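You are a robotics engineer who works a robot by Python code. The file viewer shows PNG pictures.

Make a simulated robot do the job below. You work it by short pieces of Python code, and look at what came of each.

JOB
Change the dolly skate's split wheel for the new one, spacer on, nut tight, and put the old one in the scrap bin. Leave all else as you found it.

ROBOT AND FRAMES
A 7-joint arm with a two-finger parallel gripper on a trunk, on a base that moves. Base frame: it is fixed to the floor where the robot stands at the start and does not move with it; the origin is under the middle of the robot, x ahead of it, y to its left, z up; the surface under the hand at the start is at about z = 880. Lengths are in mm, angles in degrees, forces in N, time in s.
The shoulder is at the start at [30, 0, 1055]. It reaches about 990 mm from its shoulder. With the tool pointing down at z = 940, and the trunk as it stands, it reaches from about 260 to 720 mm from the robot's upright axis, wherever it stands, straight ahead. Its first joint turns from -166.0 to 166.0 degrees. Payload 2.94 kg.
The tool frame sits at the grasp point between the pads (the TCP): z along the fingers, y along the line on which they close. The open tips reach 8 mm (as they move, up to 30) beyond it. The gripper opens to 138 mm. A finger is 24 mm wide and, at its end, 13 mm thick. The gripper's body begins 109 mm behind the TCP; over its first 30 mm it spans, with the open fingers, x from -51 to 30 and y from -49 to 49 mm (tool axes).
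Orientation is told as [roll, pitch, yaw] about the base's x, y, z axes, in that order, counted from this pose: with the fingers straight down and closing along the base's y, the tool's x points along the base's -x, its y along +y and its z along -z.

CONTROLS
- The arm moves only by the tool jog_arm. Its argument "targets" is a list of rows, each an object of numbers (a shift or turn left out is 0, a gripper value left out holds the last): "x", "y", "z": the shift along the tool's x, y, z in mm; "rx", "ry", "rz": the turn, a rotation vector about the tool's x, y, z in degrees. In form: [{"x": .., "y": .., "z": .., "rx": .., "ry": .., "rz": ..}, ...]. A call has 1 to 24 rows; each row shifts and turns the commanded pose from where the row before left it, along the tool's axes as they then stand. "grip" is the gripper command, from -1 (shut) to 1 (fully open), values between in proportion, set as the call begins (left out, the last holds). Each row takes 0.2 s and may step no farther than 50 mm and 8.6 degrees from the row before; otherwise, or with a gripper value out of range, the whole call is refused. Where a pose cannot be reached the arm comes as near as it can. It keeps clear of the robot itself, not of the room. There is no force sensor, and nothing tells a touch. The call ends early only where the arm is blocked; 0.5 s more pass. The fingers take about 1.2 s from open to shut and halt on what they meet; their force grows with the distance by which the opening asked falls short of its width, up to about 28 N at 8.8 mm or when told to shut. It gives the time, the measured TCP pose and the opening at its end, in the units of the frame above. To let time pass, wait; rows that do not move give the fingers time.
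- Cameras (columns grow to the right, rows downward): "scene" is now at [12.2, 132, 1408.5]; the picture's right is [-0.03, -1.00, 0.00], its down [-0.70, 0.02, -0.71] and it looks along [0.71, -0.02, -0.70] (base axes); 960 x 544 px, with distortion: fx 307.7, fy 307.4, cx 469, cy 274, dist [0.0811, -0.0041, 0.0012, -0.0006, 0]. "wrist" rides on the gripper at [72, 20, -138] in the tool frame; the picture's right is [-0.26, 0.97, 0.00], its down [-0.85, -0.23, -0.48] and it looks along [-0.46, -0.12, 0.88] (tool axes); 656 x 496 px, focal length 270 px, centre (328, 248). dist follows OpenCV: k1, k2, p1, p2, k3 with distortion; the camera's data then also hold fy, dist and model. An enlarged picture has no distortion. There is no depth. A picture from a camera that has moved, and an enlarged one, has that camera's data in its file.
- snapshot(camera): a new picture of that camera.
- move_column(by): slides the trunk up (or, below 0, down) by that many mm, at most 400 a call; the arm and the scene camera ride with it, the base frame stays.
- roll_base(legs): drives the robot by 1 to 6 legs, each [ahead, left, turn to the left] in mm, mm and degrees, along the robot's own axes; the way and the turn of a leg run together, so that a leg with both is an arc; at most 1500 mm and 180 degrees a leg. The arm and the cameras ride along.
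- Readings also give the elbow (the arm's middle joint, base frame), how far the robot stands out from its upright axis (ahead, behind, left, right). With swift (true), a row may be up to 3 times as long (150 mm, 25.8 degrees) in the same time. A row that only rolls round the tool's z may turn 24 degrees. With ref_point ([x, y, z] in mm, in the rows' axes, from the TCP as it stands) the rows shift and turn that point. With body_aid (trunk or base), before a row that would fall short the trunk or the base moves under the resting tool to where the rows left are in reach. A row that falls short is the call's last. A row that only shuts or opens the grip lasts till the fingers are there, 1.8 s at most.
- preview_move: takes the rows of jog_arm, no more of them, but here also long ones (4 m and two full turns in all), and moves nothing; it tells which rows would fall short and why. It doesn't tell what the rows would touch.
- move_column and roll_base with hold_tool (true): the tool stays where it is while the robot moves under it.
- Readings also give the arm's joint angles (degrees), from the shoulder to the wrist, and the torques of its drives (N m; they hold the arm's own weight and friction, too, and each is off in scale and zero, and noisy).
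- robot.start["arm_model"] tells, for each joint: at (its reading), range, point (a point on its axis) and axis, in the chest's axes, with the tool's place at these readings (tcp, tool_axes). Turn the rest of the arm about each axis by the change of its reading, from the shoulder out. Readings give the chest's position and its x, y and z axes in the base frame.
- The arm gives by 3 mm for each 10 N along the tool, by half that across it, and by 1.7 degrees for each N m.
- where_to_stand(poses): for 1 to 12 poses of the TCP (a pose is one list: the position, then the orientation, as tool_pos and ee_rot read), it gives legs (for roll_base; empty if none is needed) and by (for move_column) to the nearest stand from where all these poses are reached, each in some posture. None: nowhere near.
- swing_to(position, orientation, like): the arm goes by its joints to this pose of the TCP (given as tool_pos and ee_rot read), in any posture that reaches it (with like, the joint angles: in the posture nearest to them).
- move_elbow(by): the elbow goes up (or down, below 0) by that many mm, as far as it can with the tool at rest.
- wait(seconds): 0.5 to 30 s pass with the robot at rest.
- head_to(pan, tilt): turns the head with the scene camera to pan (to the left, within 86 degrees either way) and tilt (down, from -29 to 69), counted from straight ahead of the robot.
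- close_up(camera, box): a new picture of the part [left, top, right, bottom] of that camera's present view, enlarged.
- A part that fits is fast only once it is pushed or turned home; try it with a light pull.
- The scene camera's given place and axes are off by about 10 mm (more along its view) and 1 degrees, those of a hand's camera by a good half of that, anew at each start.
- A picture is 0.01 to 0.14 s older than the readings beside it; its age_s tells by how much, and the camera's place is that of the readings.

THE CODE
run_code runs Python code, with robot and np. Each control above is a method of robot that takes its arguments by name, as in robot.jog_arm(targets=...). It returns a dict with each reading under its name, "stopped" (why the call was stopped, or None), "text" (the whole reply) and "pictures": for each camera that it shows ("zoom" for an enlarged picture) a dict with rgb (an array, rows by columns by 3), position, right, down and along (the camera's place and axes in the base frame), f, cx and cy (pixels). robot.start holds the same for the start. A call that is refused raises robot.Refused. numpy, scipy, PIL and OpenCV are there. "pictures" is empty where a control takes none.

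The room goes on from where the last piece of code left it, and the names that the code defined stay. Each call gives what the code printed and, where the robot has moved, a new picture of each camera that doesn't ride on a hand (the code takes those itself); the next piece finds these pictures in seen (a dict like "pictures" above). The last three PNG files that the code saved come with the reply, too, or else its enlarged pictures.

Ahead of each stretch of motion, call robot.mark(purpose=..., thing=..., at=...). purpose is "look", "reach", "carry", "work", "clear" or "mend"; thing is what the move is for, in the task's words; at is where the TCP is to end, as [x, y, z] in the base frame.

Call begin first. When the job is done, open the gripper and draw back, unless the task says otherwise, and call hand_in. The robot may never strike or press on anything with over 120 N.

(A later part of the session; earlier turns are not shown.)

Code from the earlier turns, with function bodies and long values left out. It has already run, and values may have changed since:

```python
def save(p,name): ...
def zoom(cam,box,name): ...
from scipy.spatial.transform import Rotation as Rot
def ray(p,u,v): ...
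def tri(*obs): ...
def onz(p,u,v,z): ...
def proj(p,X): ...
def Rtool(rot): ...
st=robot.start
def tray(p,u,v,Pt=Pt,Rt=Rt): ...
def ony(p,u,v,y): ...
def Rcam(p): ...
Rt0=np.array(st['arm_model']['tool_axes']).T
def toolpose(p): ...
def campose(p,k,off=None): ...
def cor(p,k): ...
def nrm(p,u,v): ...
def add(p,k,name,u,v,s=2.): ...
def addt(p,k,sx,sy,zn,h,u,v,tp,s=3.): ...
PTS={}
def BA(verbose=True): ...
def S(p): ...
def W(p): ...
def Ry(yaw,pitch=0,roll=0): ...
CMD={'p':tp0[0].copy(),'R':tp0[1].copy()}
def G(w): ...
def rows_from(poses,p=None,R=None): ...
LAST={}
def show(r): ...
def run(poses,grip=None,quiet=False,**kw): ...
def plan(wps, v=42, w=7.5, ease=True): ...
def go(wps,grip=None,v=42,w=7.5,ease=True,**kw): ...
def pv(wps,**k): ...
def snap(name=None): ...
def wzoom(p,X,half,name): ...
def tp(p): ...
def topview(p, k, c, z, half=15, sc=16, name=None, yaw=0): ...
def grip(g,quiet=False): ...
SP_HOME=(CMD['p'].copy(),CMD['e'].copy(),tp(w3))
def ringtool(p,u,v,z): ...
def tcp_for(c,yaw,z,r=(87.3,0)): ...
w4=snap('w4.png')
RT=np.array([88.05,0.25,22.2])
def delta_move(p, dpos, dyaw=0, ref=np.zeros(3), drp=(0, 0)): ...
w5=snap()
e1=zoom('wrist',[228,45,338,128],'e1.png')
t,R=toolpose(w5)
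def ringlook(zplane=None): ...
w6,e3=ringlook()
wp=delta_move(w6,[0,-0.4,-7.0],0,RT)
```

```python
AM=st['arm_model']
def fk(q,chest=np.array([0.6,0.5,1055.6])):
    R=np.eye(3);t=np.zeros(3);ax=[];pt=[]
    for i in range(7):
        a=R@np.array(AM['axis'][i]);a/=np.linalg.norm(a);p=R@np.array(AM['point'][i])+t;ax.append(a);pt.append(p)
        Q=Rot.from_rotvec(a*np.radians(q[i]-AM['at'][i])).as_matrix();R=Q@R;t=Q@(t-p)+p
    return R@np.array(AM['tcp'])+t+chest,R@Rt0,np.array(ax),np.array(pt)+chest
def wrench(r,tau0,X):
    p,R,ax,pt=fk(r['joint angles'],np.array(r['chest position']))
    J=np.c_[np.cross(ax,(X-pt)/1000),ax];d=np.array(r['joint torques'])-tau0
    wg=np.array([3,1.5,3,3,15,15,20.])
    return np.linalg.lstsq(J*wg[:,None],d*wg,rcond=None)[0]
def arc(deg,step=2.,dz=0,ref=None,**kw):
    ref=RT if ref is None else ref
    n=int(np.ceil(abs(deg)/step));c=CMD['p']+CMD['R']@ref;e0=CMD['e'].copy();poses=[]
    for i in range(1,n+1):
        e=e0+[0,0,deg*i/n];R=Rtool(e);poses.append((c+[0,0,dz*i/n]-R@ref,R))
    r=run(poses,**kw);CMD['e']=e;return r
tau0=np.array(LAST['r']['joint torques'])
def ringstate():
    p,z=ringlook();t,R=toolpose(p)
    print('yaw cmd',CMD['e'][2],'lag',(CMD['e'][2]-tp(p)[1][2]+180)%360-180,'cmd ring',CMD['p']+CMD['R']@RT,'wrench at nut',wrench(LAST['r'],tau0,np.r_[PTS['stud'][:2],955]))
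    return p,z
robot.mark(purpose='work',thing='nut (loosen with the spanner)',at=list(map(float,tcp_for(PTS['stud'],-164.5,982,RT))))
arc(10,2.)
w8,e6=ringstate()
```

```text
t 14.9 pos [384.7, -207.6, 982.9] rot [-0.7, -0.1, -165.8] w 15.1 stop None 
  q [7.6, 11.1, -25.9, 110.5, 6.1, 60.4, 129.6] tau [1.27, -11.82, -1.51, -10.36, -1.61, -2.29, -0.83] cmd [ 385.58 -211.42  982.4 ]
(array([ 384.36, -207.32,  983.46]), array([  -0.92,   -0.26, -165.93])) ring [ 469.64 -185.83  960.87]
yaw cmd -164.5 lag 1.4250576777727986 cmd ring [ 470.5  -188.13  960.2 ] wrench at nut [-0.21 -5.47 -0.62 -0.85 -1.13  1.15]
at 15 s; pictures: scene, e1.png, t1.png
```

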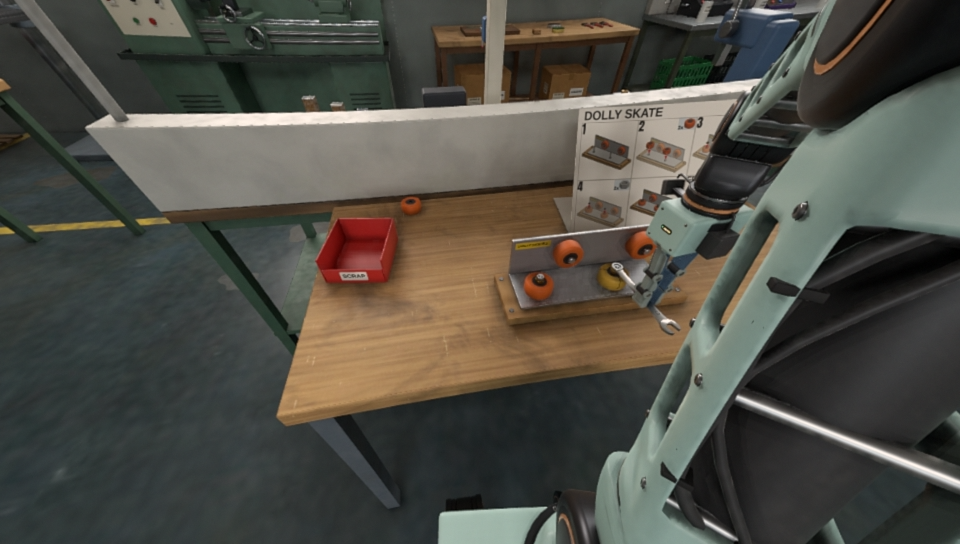

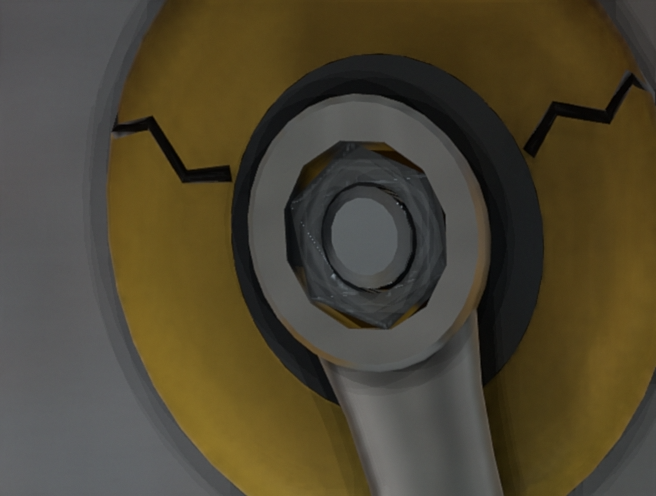

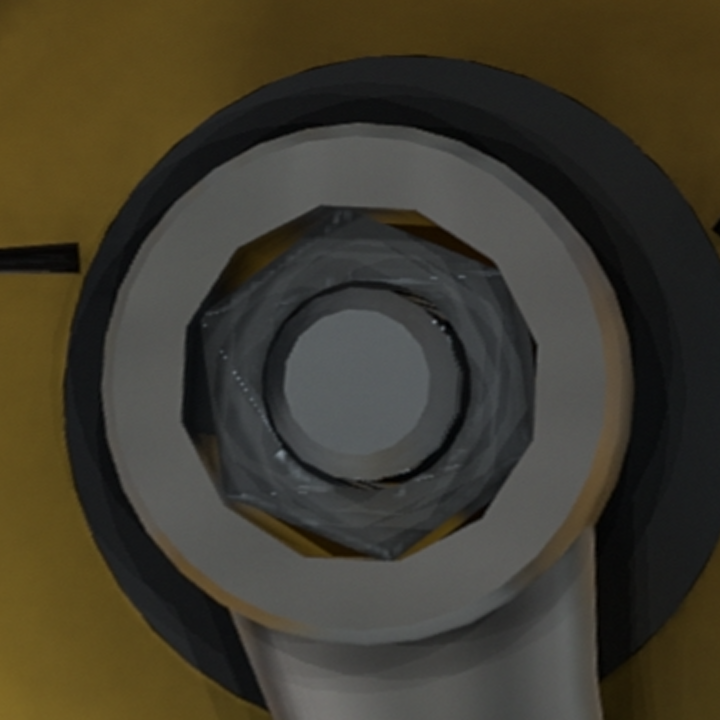

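```python
robot.mark(purpose='work',thing='nut (loosen with the spanner)',at=list(map(float,tcp_for(PTS['stud'],-150.5,982,RT))))
arc(14,2.5)
w9,e7=ringstate()
```

```text
t 16.4 pos [393.3, -231.6, 982.6] rot [-0.6, 0.0, -151.0] w 14.5 stop None 
  q [11.2, 13.6, -24.7, 107.2, 6.8, 61.0, 112.3] tau [0.21, -12.56, -0.76, -9.73, -0.66, -1.51, -0.46] cmd [ 393.74 -231.27  982.4 ]
(array([ 393.32, -229.69,  983.68]), array([  -0.57,    0.02, -151.  ])) ring [ 470.35 -187.02  961.51]
yaw cmd -150.5 lag 0.4971905844356286 cmd ring [ 470.5  -188.13  960.2 ] wrench at nut [-1.42 -0.95  1.15 -1.14 -1.17  0.33]
at 16 s; pictures: scene, e1.png, t1.png
```

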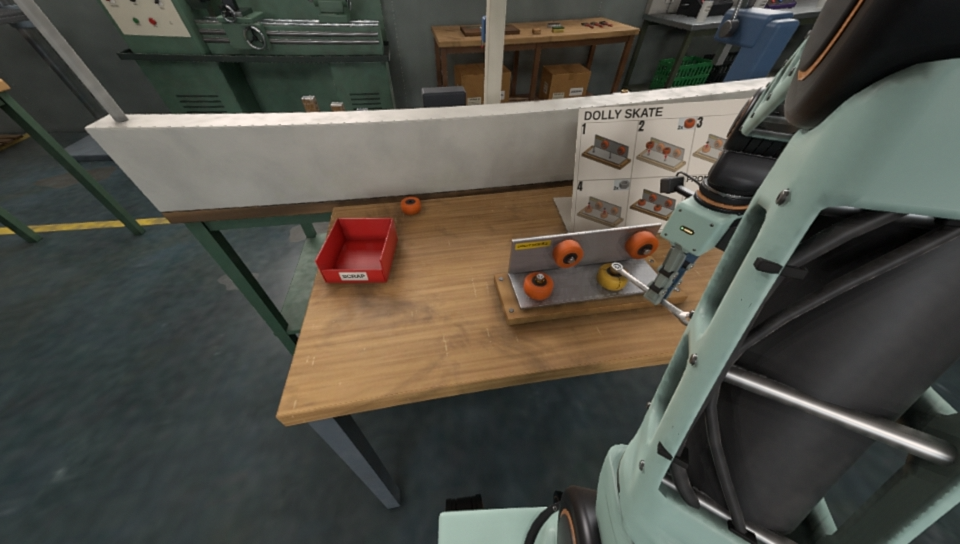

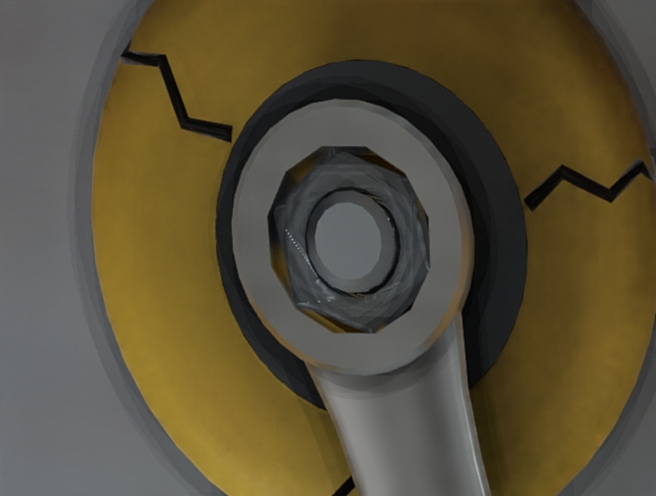

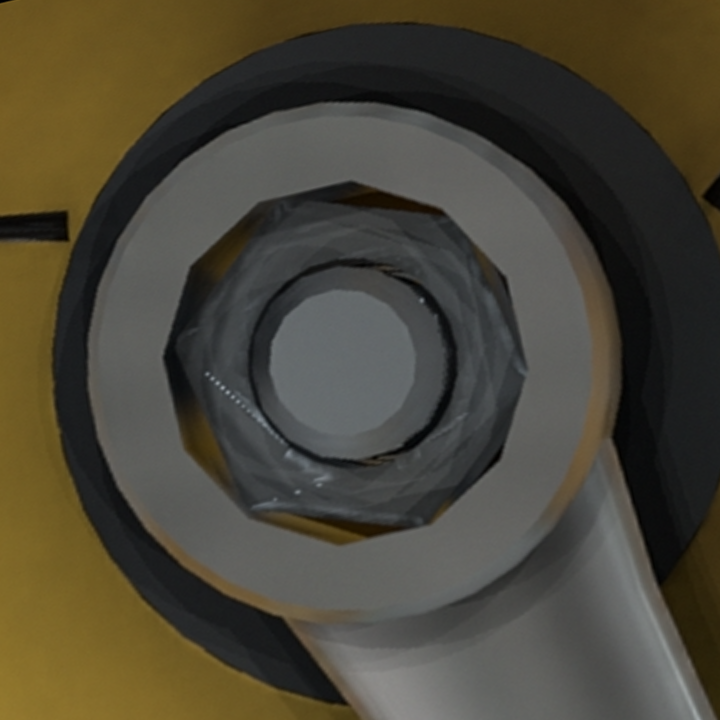

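```python
robot.mark(purpose='work',thing='nut (loosen with the spanner)',at=list(map(float,tcp_for(PTS['stud'],-116,982,RT))))
arc(34.5,4.5)
w10,e8=ringstate()
```

```text
t 18.4 pos [431.0, -268.8, 982.9] rot [-0.1, 0.1, -116.3] w 14.5 stop None 
  q [18.5, 21.1, -19.4, 96.5, 7.6, 63.9, 76.3] tau [-1.44, -15.69, 0.16, -7.97, 0.05, 0.38, -0.12] cmd [ 431.67 -267.16  982.4 ]
(array([ 431.02, -268.63,  983.36]), array([  -0.2 ,    0.01, -116.43])) ring [ 470.37 -189.86  961.17]
yaw cmd -116.0 lag 0.43000788110236954 cmd ring [ 470.5  -188.13  960.2 ] wrench at nut [-9.85  9.6   6.09 -3.08 -2.46 -1.19]
at 18 s; pictures: scene, e1.png, t1.png
```

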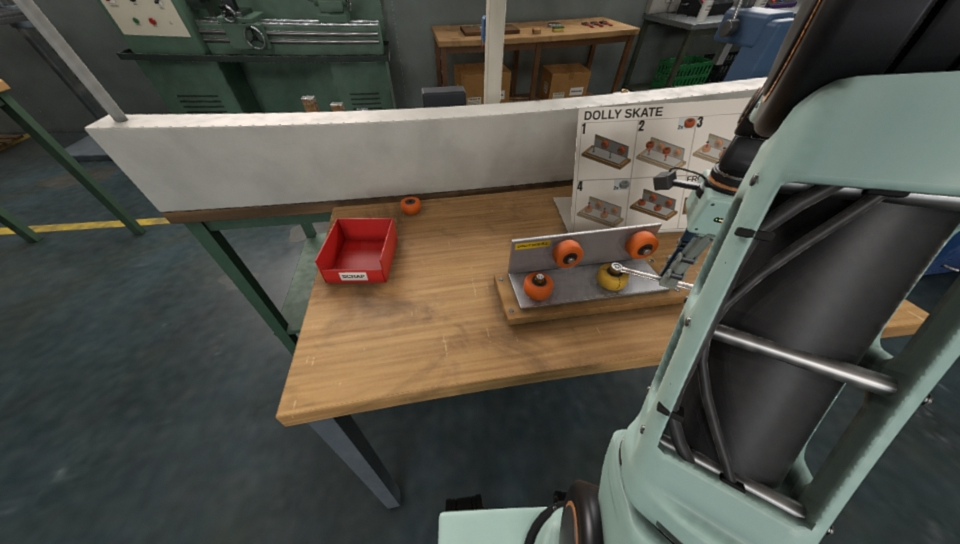

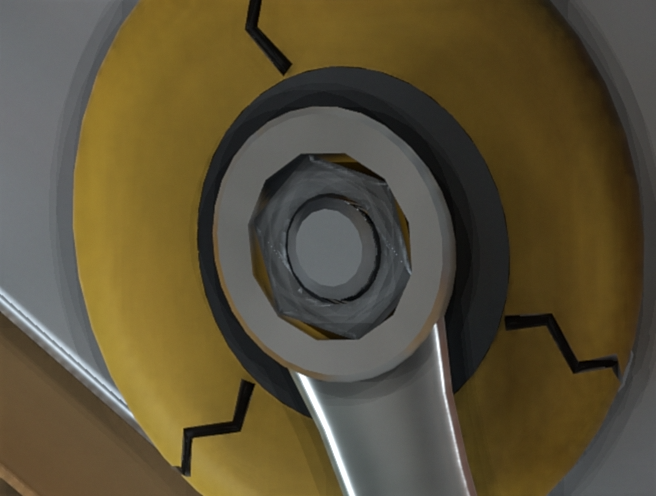

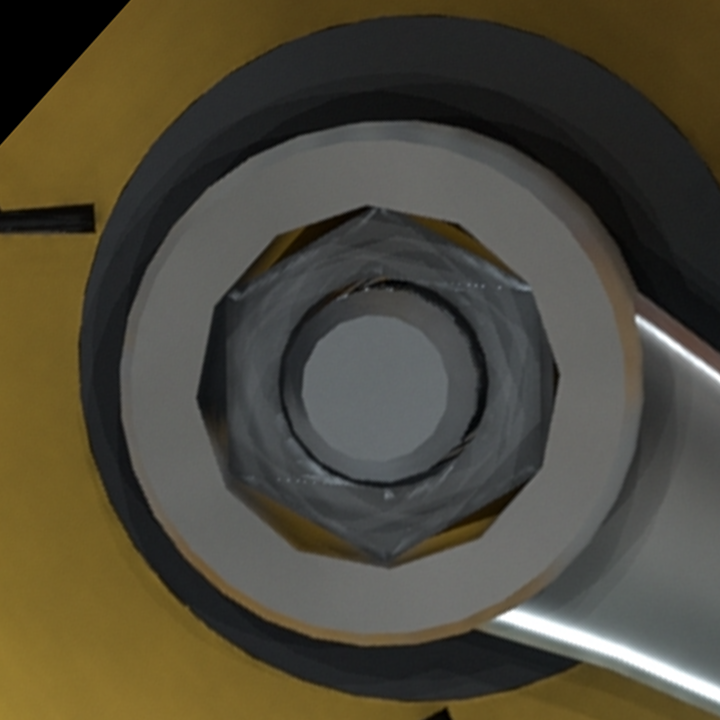

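```python
p0=CMD['p'].copy()
robot.mark(purpose='carry',thing='spanner',at=[565.3,122.6,911])
go([(p0+[0,-0.8,14],CMD['e'])],v=8,ease=False,quiet=True)
hp,he,_=SP_HOME
wps=[(p0+[0,8,50],[0,0,-114]),([440,-120,1045],[0,0,-85]),([520,95,1020],[0,0,-15]),(hp+[0,0,35],he),(hp+[0,0,8],he)]
go(wps,w=8)
p=snap('w.png');print(tp(p),SP_HOME[2])
g1=zoom('wrist',[228,45,338,128],'g1.png')
```

```text
t 23.1 pos [564.7, 123.0, 919.6] rot [0.1, -0.2, 0.2] w 14.5 stop None 
  q [-6.9, 33.9, 8.7, 86.3, -5.5, 60.0, 16.5] tau [-0.16, -19.61, 1.68, -7.93, -0.07, 0.07, -0.04] cmd [565.3 123.8 917.8]
(array([565.31, 121.77, 919.21]), array([ 0.1 , -0.35,  0.18])) (array([564.78, 122.56, 910.76]), array([-0.09, -0.42,  0.22]))
at 23 s; pictures: scene, w.png, g1.png
```

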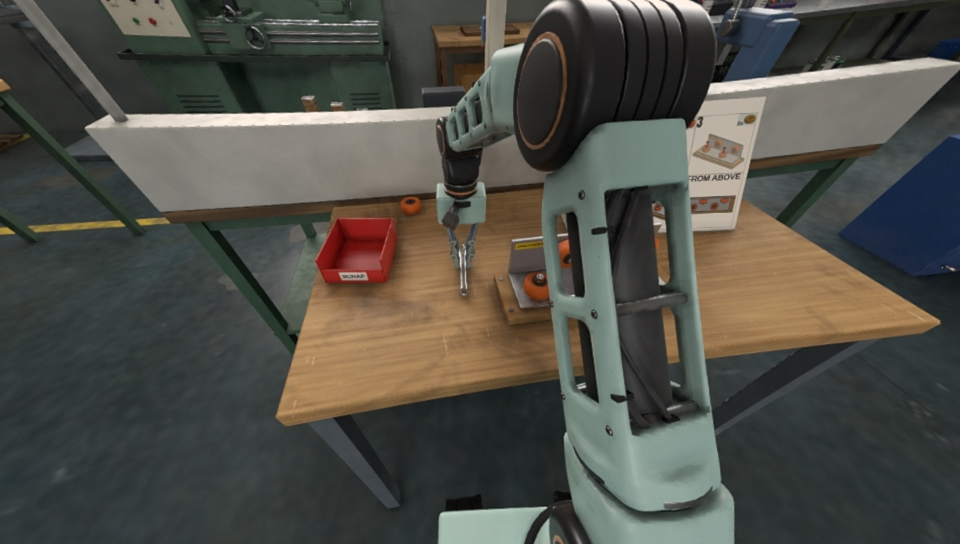

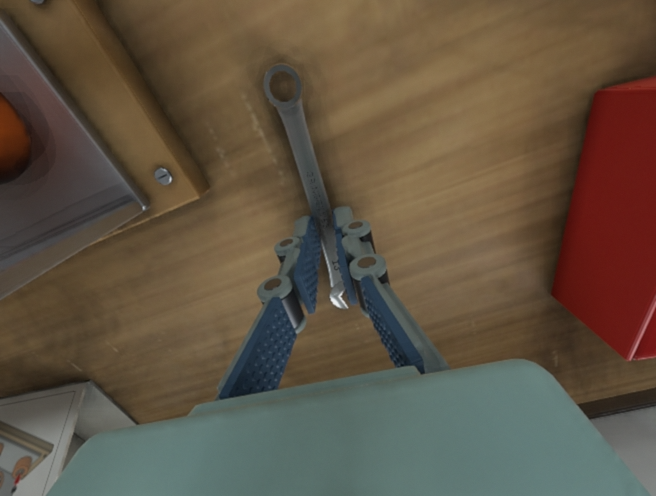

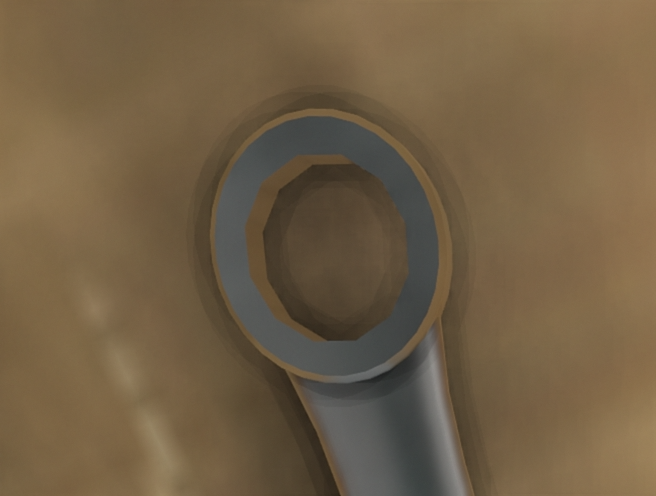

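```python
robot.mark(purpose='carry',thing='spanner',at=[565.3,122.6,910.8])
go([(hp+[0,0.3,0],he)],v=6,quiet=True)
robot.mark(purpose='clear',thing='spanner',at=[565,122.6,960])
grip(G(30),quiet=True)
NUT=np.array([471.2,-189.1])
CO=np.array([0.,1.1,-0.4]) # command minus reached
wps=[(hp+[-2,-2,55],[0,0,-4]),([500,30,1050],[0,0,-70]),([473,-160,1040],[0,0,-160]),(np.r_[NUT,1000]+CO,[0,0,-178.5])]
robot.mark(purpose='reach',thing='nut',at=[471.2,-189.1,1000])
go(wps,w=8.3)
w11=snap('w.png');print(tp(w11))
h1=zoom('wrist',[270,170,380,253],'h1.png')
h2=zoom('scene',[590,235,650,295],'h2.png')
```

```text
t 29.9 pos [470.5, -186.6, 1000.6] rot [0.0, -0.1, -178.4] w 29.7 stop None 
  q [1.0, 20.5, -28.0, 95.7, 10.3, 66.6, 146.7] tau [0.16, -13.74, -0.86, -8.62, -0.16, 0.03, -0.14] cmd [ 471.2 -188.   999.6]
(array([ 470.36, -187.19,  999.64]), array([  -0.16,   -0.22, -178.52]))
at 30 s; pictures: scene, w.png, h1.png, h2.png
```

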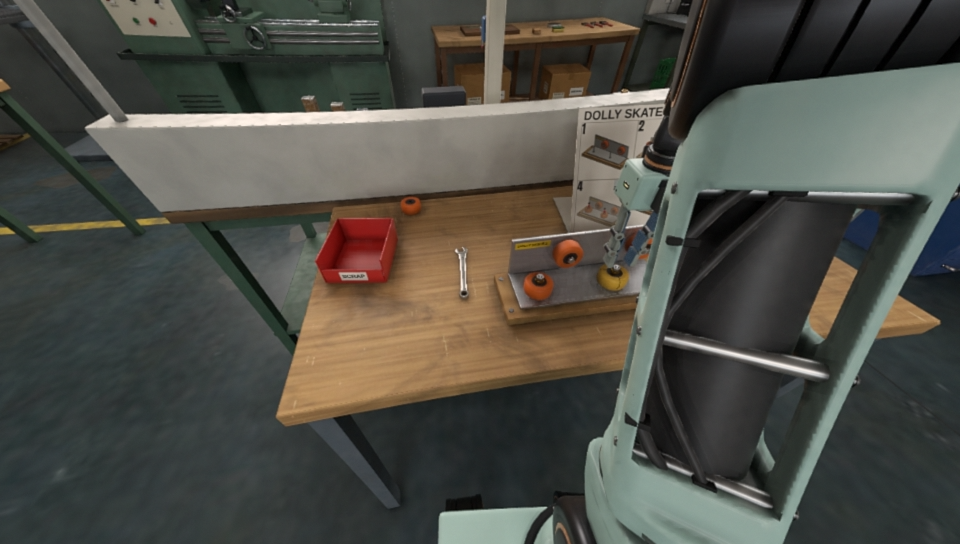

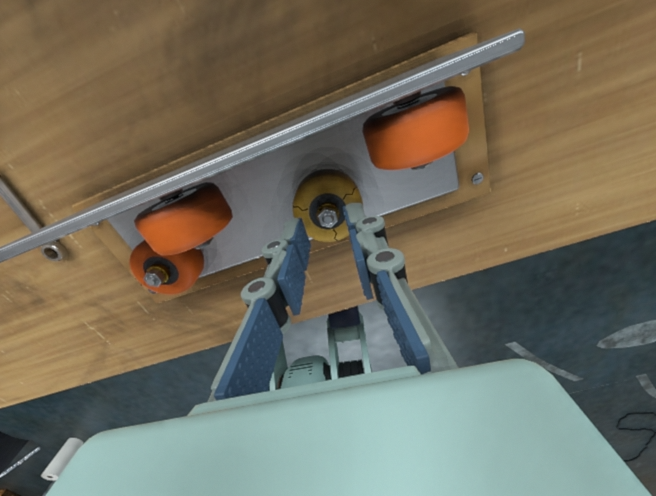

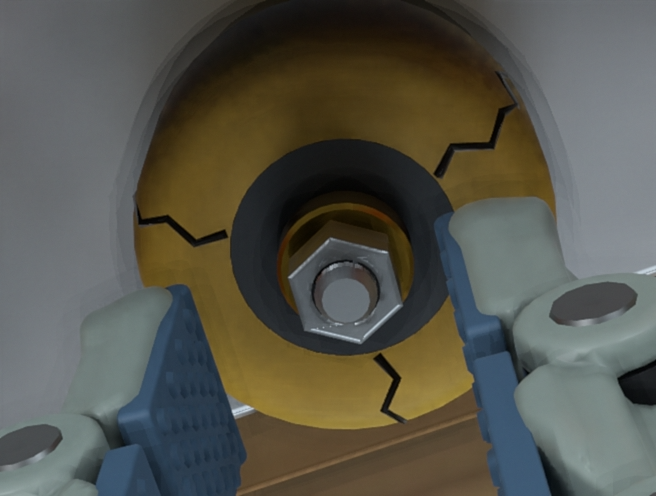

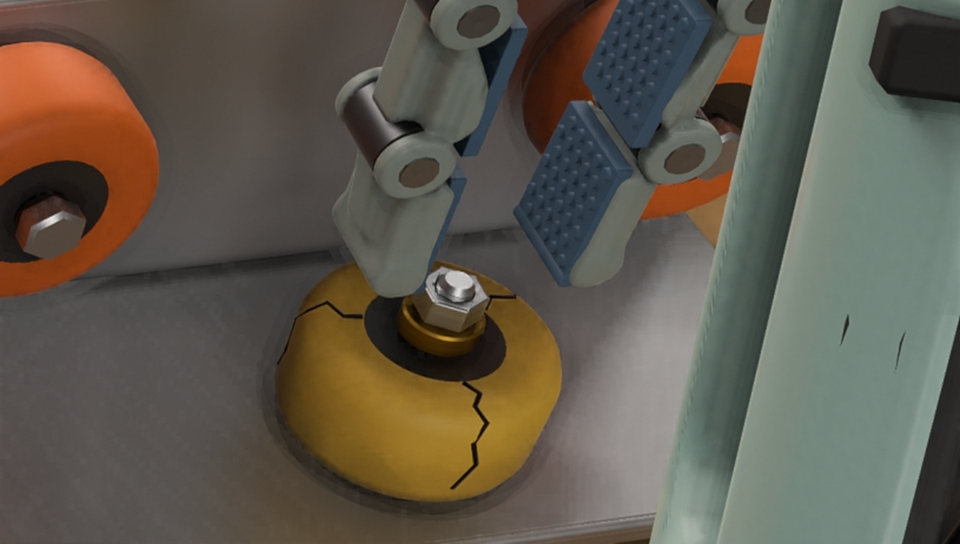

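```python
def hexfit(z,uv,zz,k='w'):
    P=np.array([onz(cor(z,k),u,v,zz)[:2] for u,v in uv]);c=P.mean(0);d=P-c
    a=np.angle(np.exp(6j*np.arctan2(d[:,1],d[:,0])).mean())/6
    return c,np.degrees(a),np.linalg.norm(d,axis=1).mean()
print(hexfit(h1,[(331,236),(387,252),(404,303),(362,345),(303,330),(288,277)],956.8), onz(W(h1),346,299,959.9))
im=topview(h1,'w',PTS['stud'],956.8,15,24,'t1.png')
```

```text
(array([ 470.52, -188.26]), np.float64(1.3218982821573464), np.float64(7.526527762961678)) [ 470.73 -188.32  959.9 ]
at 30 s; pictures: t1.png
```

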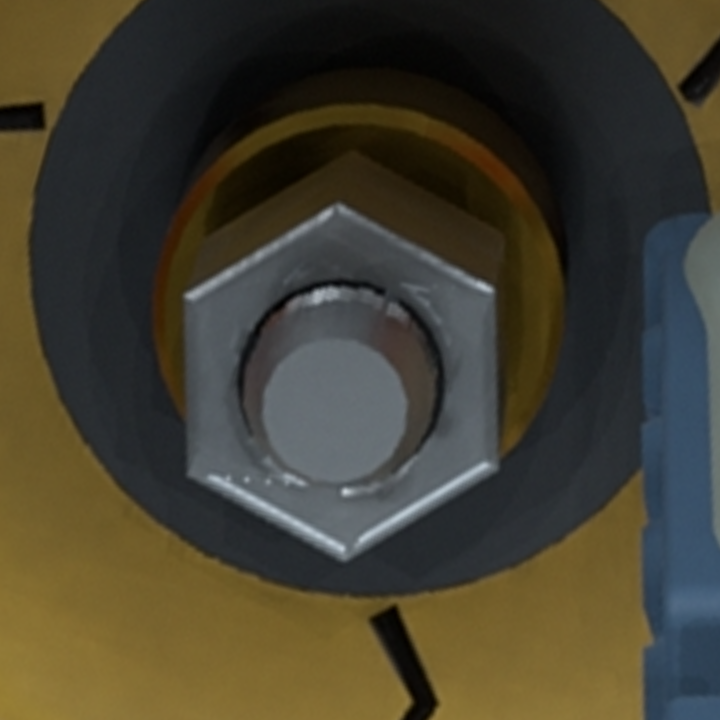

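```python
robot.mark(purpose='reach',thing='nut',at=[471,-188.9,981.2])
go([([470.9,-187.9,981.0],[0,0,-178.5])],v=9,grip=G(24))
w12=snap();print(tp(w12))
h1=zoom('wrist',[270,180,380,263],'h1.png')
h2=zoom('scene',[590,245,640,295],'h2.png')
im=topview(h1,'w',toolpose(w12)[0],956.8,15,24,'t1.png')
```

```text
t 31.0 pos [471.6, -188.0, 981.6] rot [-0.2, -0.1, -178.8] w 23.6 stop None 
  q [3.1, 21.4, -25.4, 97.3, 10.0, 63.8, 147.4] tau [-0.06, -14.91, -1.16, -7.93, -0.11, 0.0, -0.11] cmd [ 470.9 -187.9  981. ]
(array([ 471.53, -188.85,  982.19]), array([  -0.13,   -0.2 , -178.85]))
at 31 s; pictures: scene, h1.png, h2.png, t1.png
```

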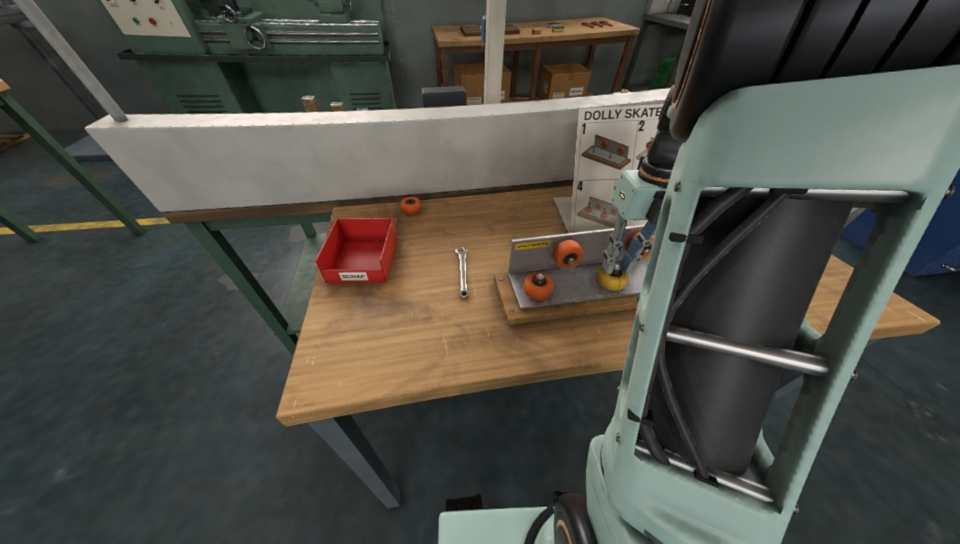

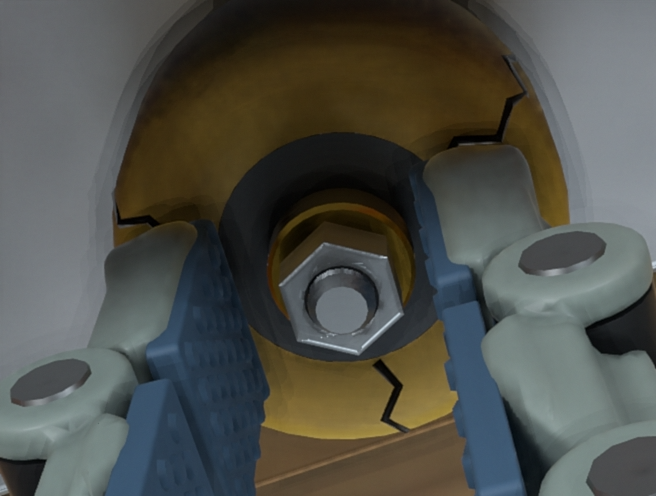

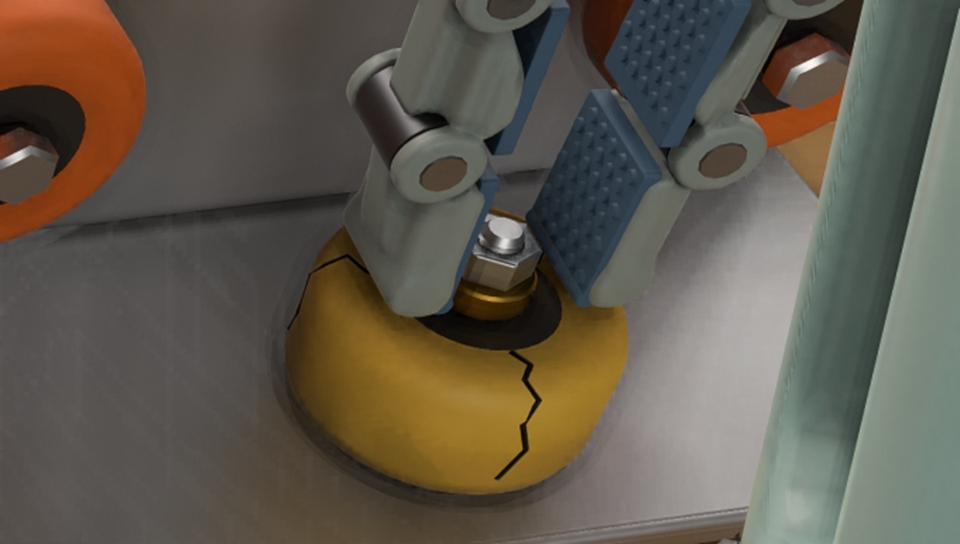

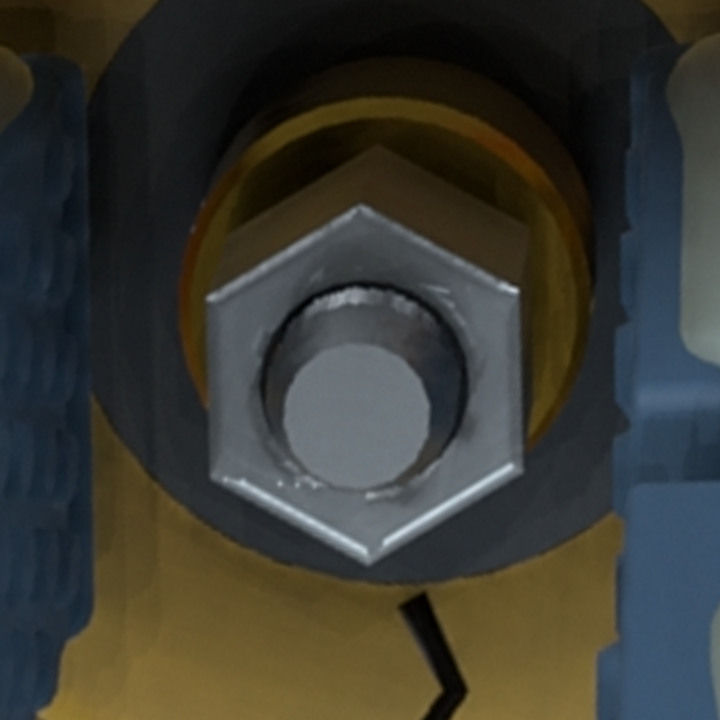

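```python
def spin(deg,dz=0.,dxy=(0,0),step=23.,grip=None,quiet=False):
    s=np.sign(deg);e0=CMD['e'].copy();p0=CMD['p'].copy();d=np.r_[dxy,dz]
    n=int(np.ceil((abs(deg)-16)/step));A=[8]+list(8+(abs(deg)-16)*np.arange(1,n+1)/n)+[abs(deg)]
    poses=[(p0+d*(1 if i==len(A)-1 else .5),CMD['R']@Rot.from_euler('z',-s*a,degrees=True).as_matrix()) for i,a in enumerate(A)]
    rows=rows_from(poses)
    rows=[{k:v for k,v in r.items() if abs(v)>1e-3} for r in rows]
    a=dict(targets=rows)
    if grip is not None:a['grip']=grip
    r=robot.jog_arm(**a);CMD['p'],CMD['R']=poses[-1];CMD['e']=e0+[0,0,deg];LAST['r']=r
    if r['stopped']:print('STOPPED',r['text'])
    if not quiet:show(r)
    return r
def nutlook(z=956.8,pre=''):
    p=snap();print(tp(p))
    a=zoom('wrist',[270,180,380,263],pre+'h1.png');b=zoom('scene',[590,245,640,295],pre+'h2.png')
    topview(a,'w',toolpose(p)[0],z,15,24,pre+'t1.png');return p,a,b
robot.mark(purpose='work',thing='nut (unscrew)',at=[470.8,-188.9,982])
go([([470.2,-187.9,980.3],[0,0,-178.3])],ease=False,quiet=True)
grip(-1)
spin(90,0.4)
n1=nutlook(957.1)
```

```text
t 32.3 pos [468.8, -190.2, 980.8] rot [-0.1, -0.2, -178.4] w 13.3 stop None 
  q [3.2, 21.3, -25.4, 97.6, 10.0, 63.5, 146.8] tau [-0.75, -14.39, -0.42, -7.97, 0.01, 0.48, -0.06] cmd [ 470.2 -187.9  980.3]
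t 33.9 pos [471.5, -190.7, 980.5] rot [0.5, -0.3, -88.3] w 13.3 stop None 
  q [15.0, 19.7, -10.4, 97.8, 4.0, 62.3, 61.5] tau [-1.06, -13.61, 1.61, -6.01, 0.43, 1.2, -0.12] cmd [ 470.2 -187.9  980.7]
(array([ 471.23, -190.42,  979.99]), array([  0.3 ,  -0.24, -88.27]))
at 34 s; pictures: scene, h1.png, h2.png, t1.png
```

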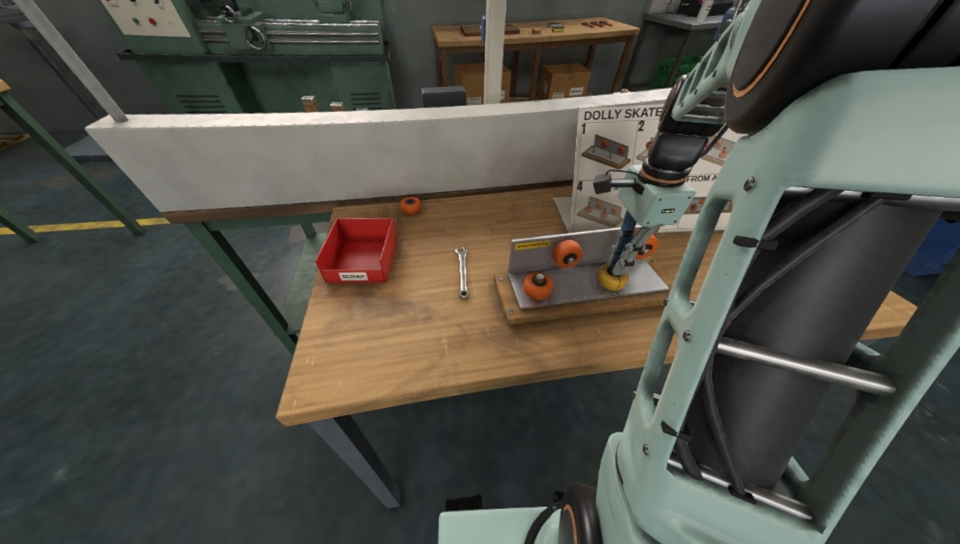

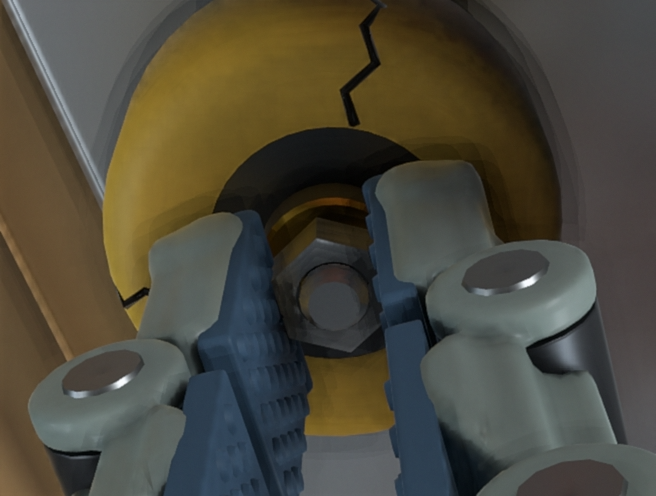

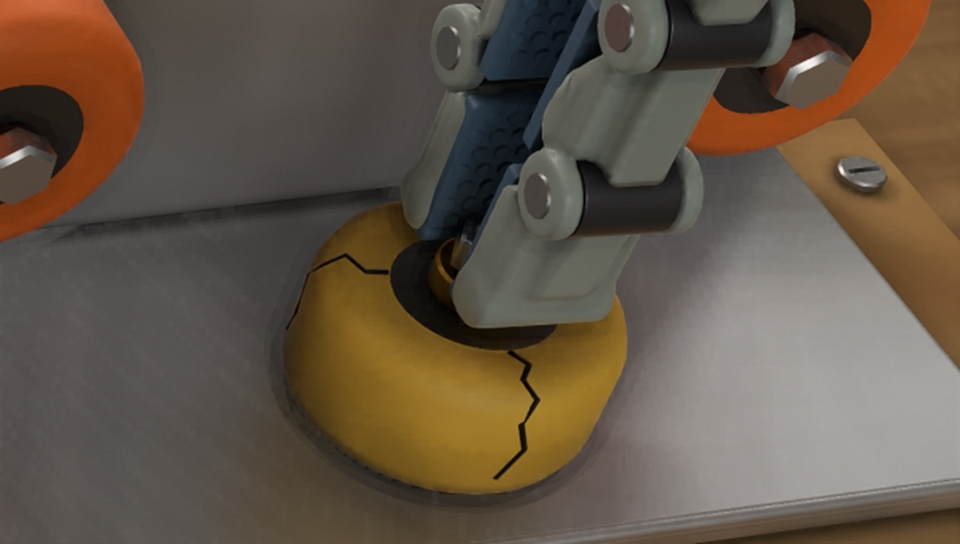

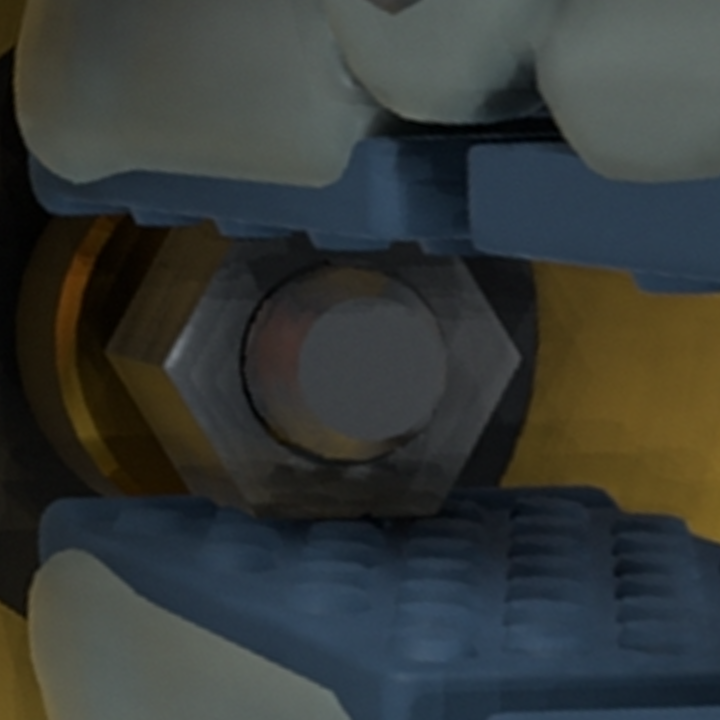

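```python
spin(210,0.8,(0.3,-0.6))
grip(G(24),quiet=True)
n2=nutlook(958,'a')
spin(-300)
n3=nutlook(958)
```

```text
t 36.5 pos [470.7, -189.3, 981.6] rot [0.0, -0.3, 122.1] w 13.3 stop None 
  q [41.9, 21.1, 23.4, 97.3, -9.0, 63.7, -137.9] tau [1.14, -15.4, 0.92, -8.21, -0.83, -0.04, -0.05] cmd [ 470.5 -188.5  981.5]
(array([ 471.1 , -190.19,  981.96]), array([  0.28,   0.04, 121.5 ]))
t 40.6 pos [470.1, -190.8, 981.5] rot [0.0, 0.0, -178.8] w 24.5 stop None 
  q [1.4, 21.4, -27.7, 97.6, 11.0, 63.6, 146.4] tau [0.07, -14.26, -1.06, -8.34, -0.02, 0.17, -0.14] cmd [ 470.5 -188.5  981.5]
(array([ 471.43, -189.15,  980.79]), array([  -0.11,    0.04, -178.95]))
at 41 s; pictures: scene, h1.png, h2.png, t1.png
```

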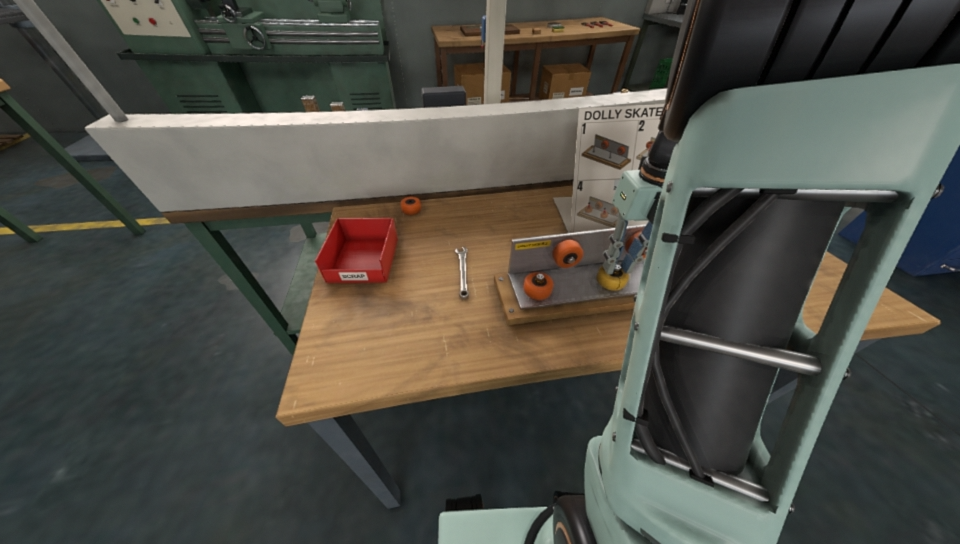

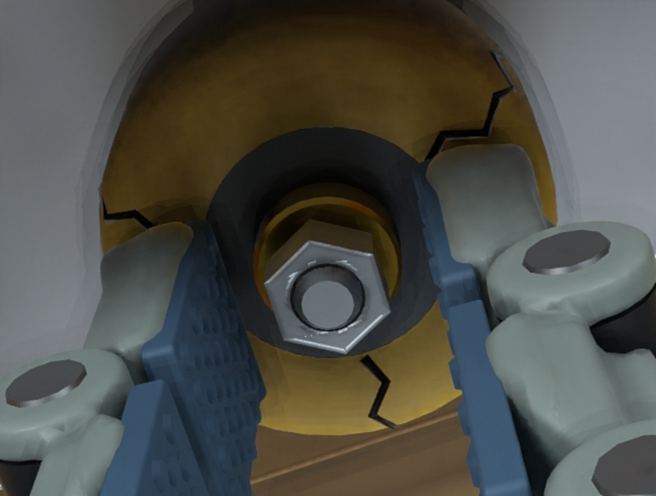

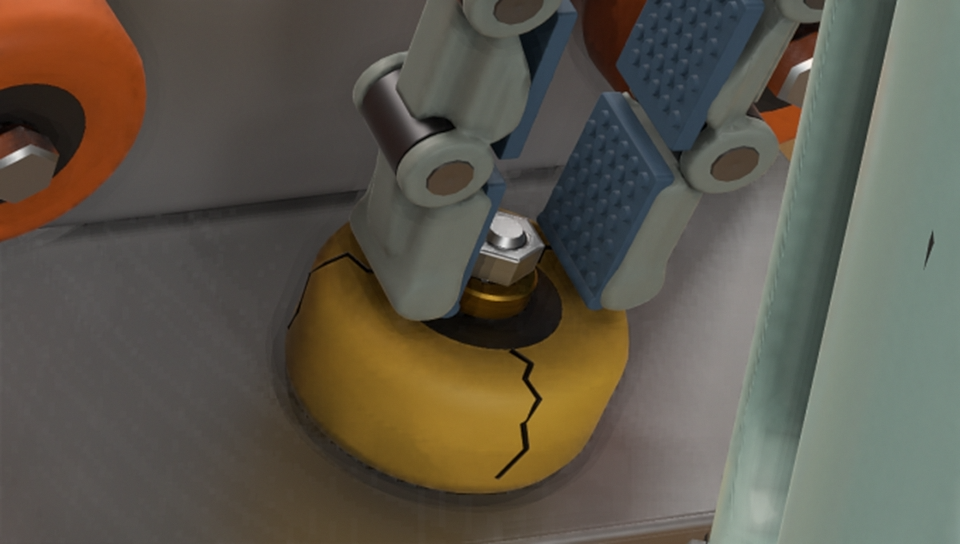

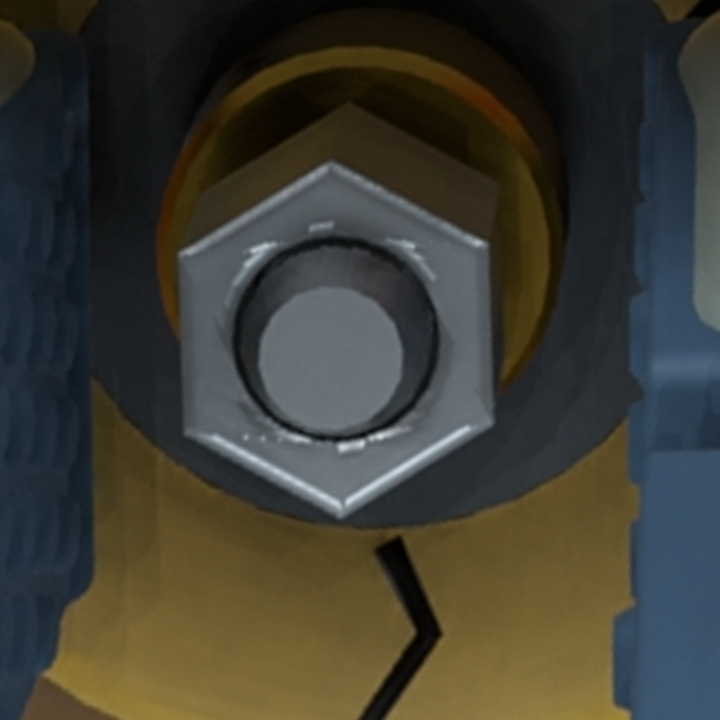

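```python
robot.mark(purpose='work',thing='nut (unscrew)',at=[470.8,-188.9,983])
grip(-1,quiet=True)
spin(300,2.0,(0.1,0.7))
n4=nutlook(959.2)
```

```text
t 44.7 pos [472.3, -188.4, 982.2] rot [-0.1, -0.3, 122.0] w 13.2 stop None 
  q [42.5, 21.0, 24.2, 97.4, -9.2, 63.7, -137.6] tau [1.24, -15.97, 1.68, -9.58, -0.61, -0.23, -0.1] cmd [ 470.6 -187.8  983.5]
(array([ 469.9 , -186.9 ,  982.64]), array([ -0.05,  -0.25, 121.83]))
at 45 s; pictures: scene, h1.png, h2.png, t1.png
```

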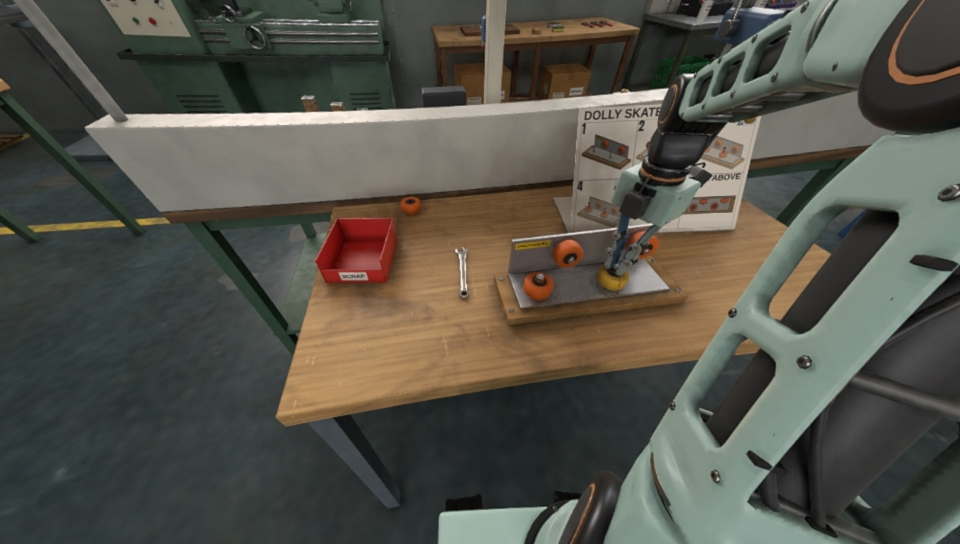

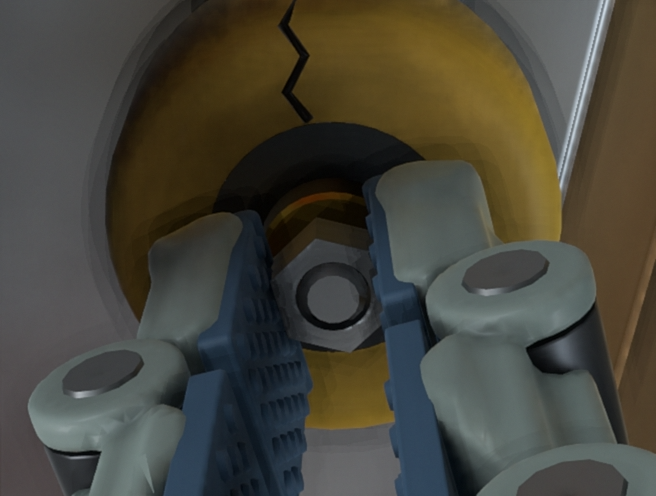

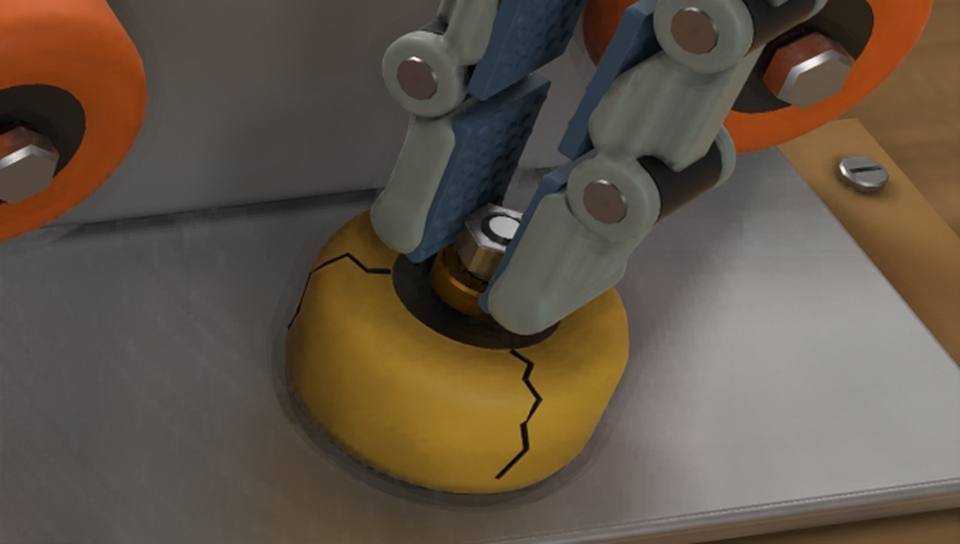

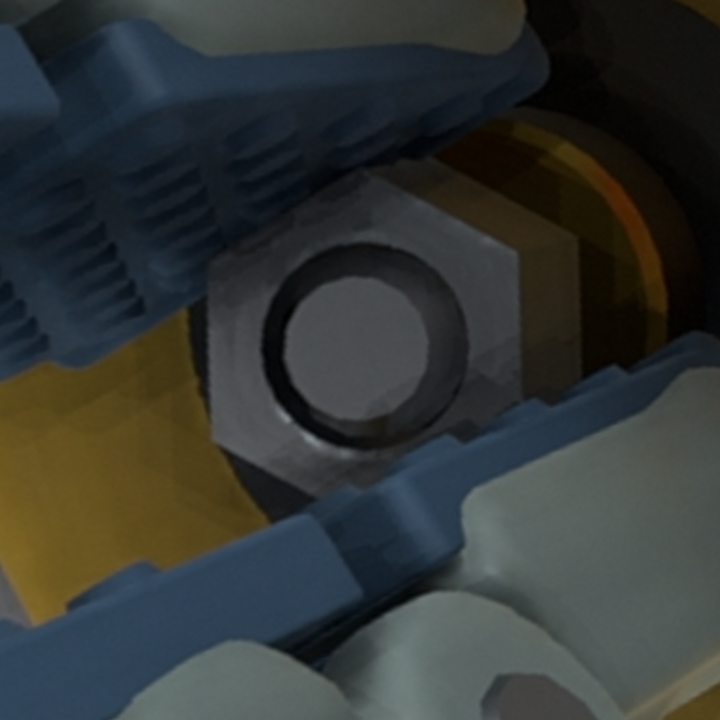

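```python
def unstroke():
    grip(G(24),quiet=True)
    spin(-300,-0.8,quiet=True)
    grip(-1,quiet=True)
    return spin(300,2.0)
robot.mark(purpose='work',thing='nut (unscrew)',at=[470.8,-188.9,984])
unstroke()
n5=nutlook(960.4)
```

```text
t 53.0 pos [471.4, -189.6, 983.1] rot [-0.1, 0.2, 121.8] w 13.0 stop None 
  q [43.1, 20.7, 25.0, 97.6, -9.6, 63.6, -137.0] tau [0.68, -15.91, 2.31, -8.24, -0.19, 0.77, -0.11] cmd [ 470.6 -187.8  984.7]
(array([ 471.8 , -189.12,  983.5 ]), array([ -0.19,   0.22, 121.65]))
at 53 s; pictures: scene, h1.png, h2.png, t1.png
```

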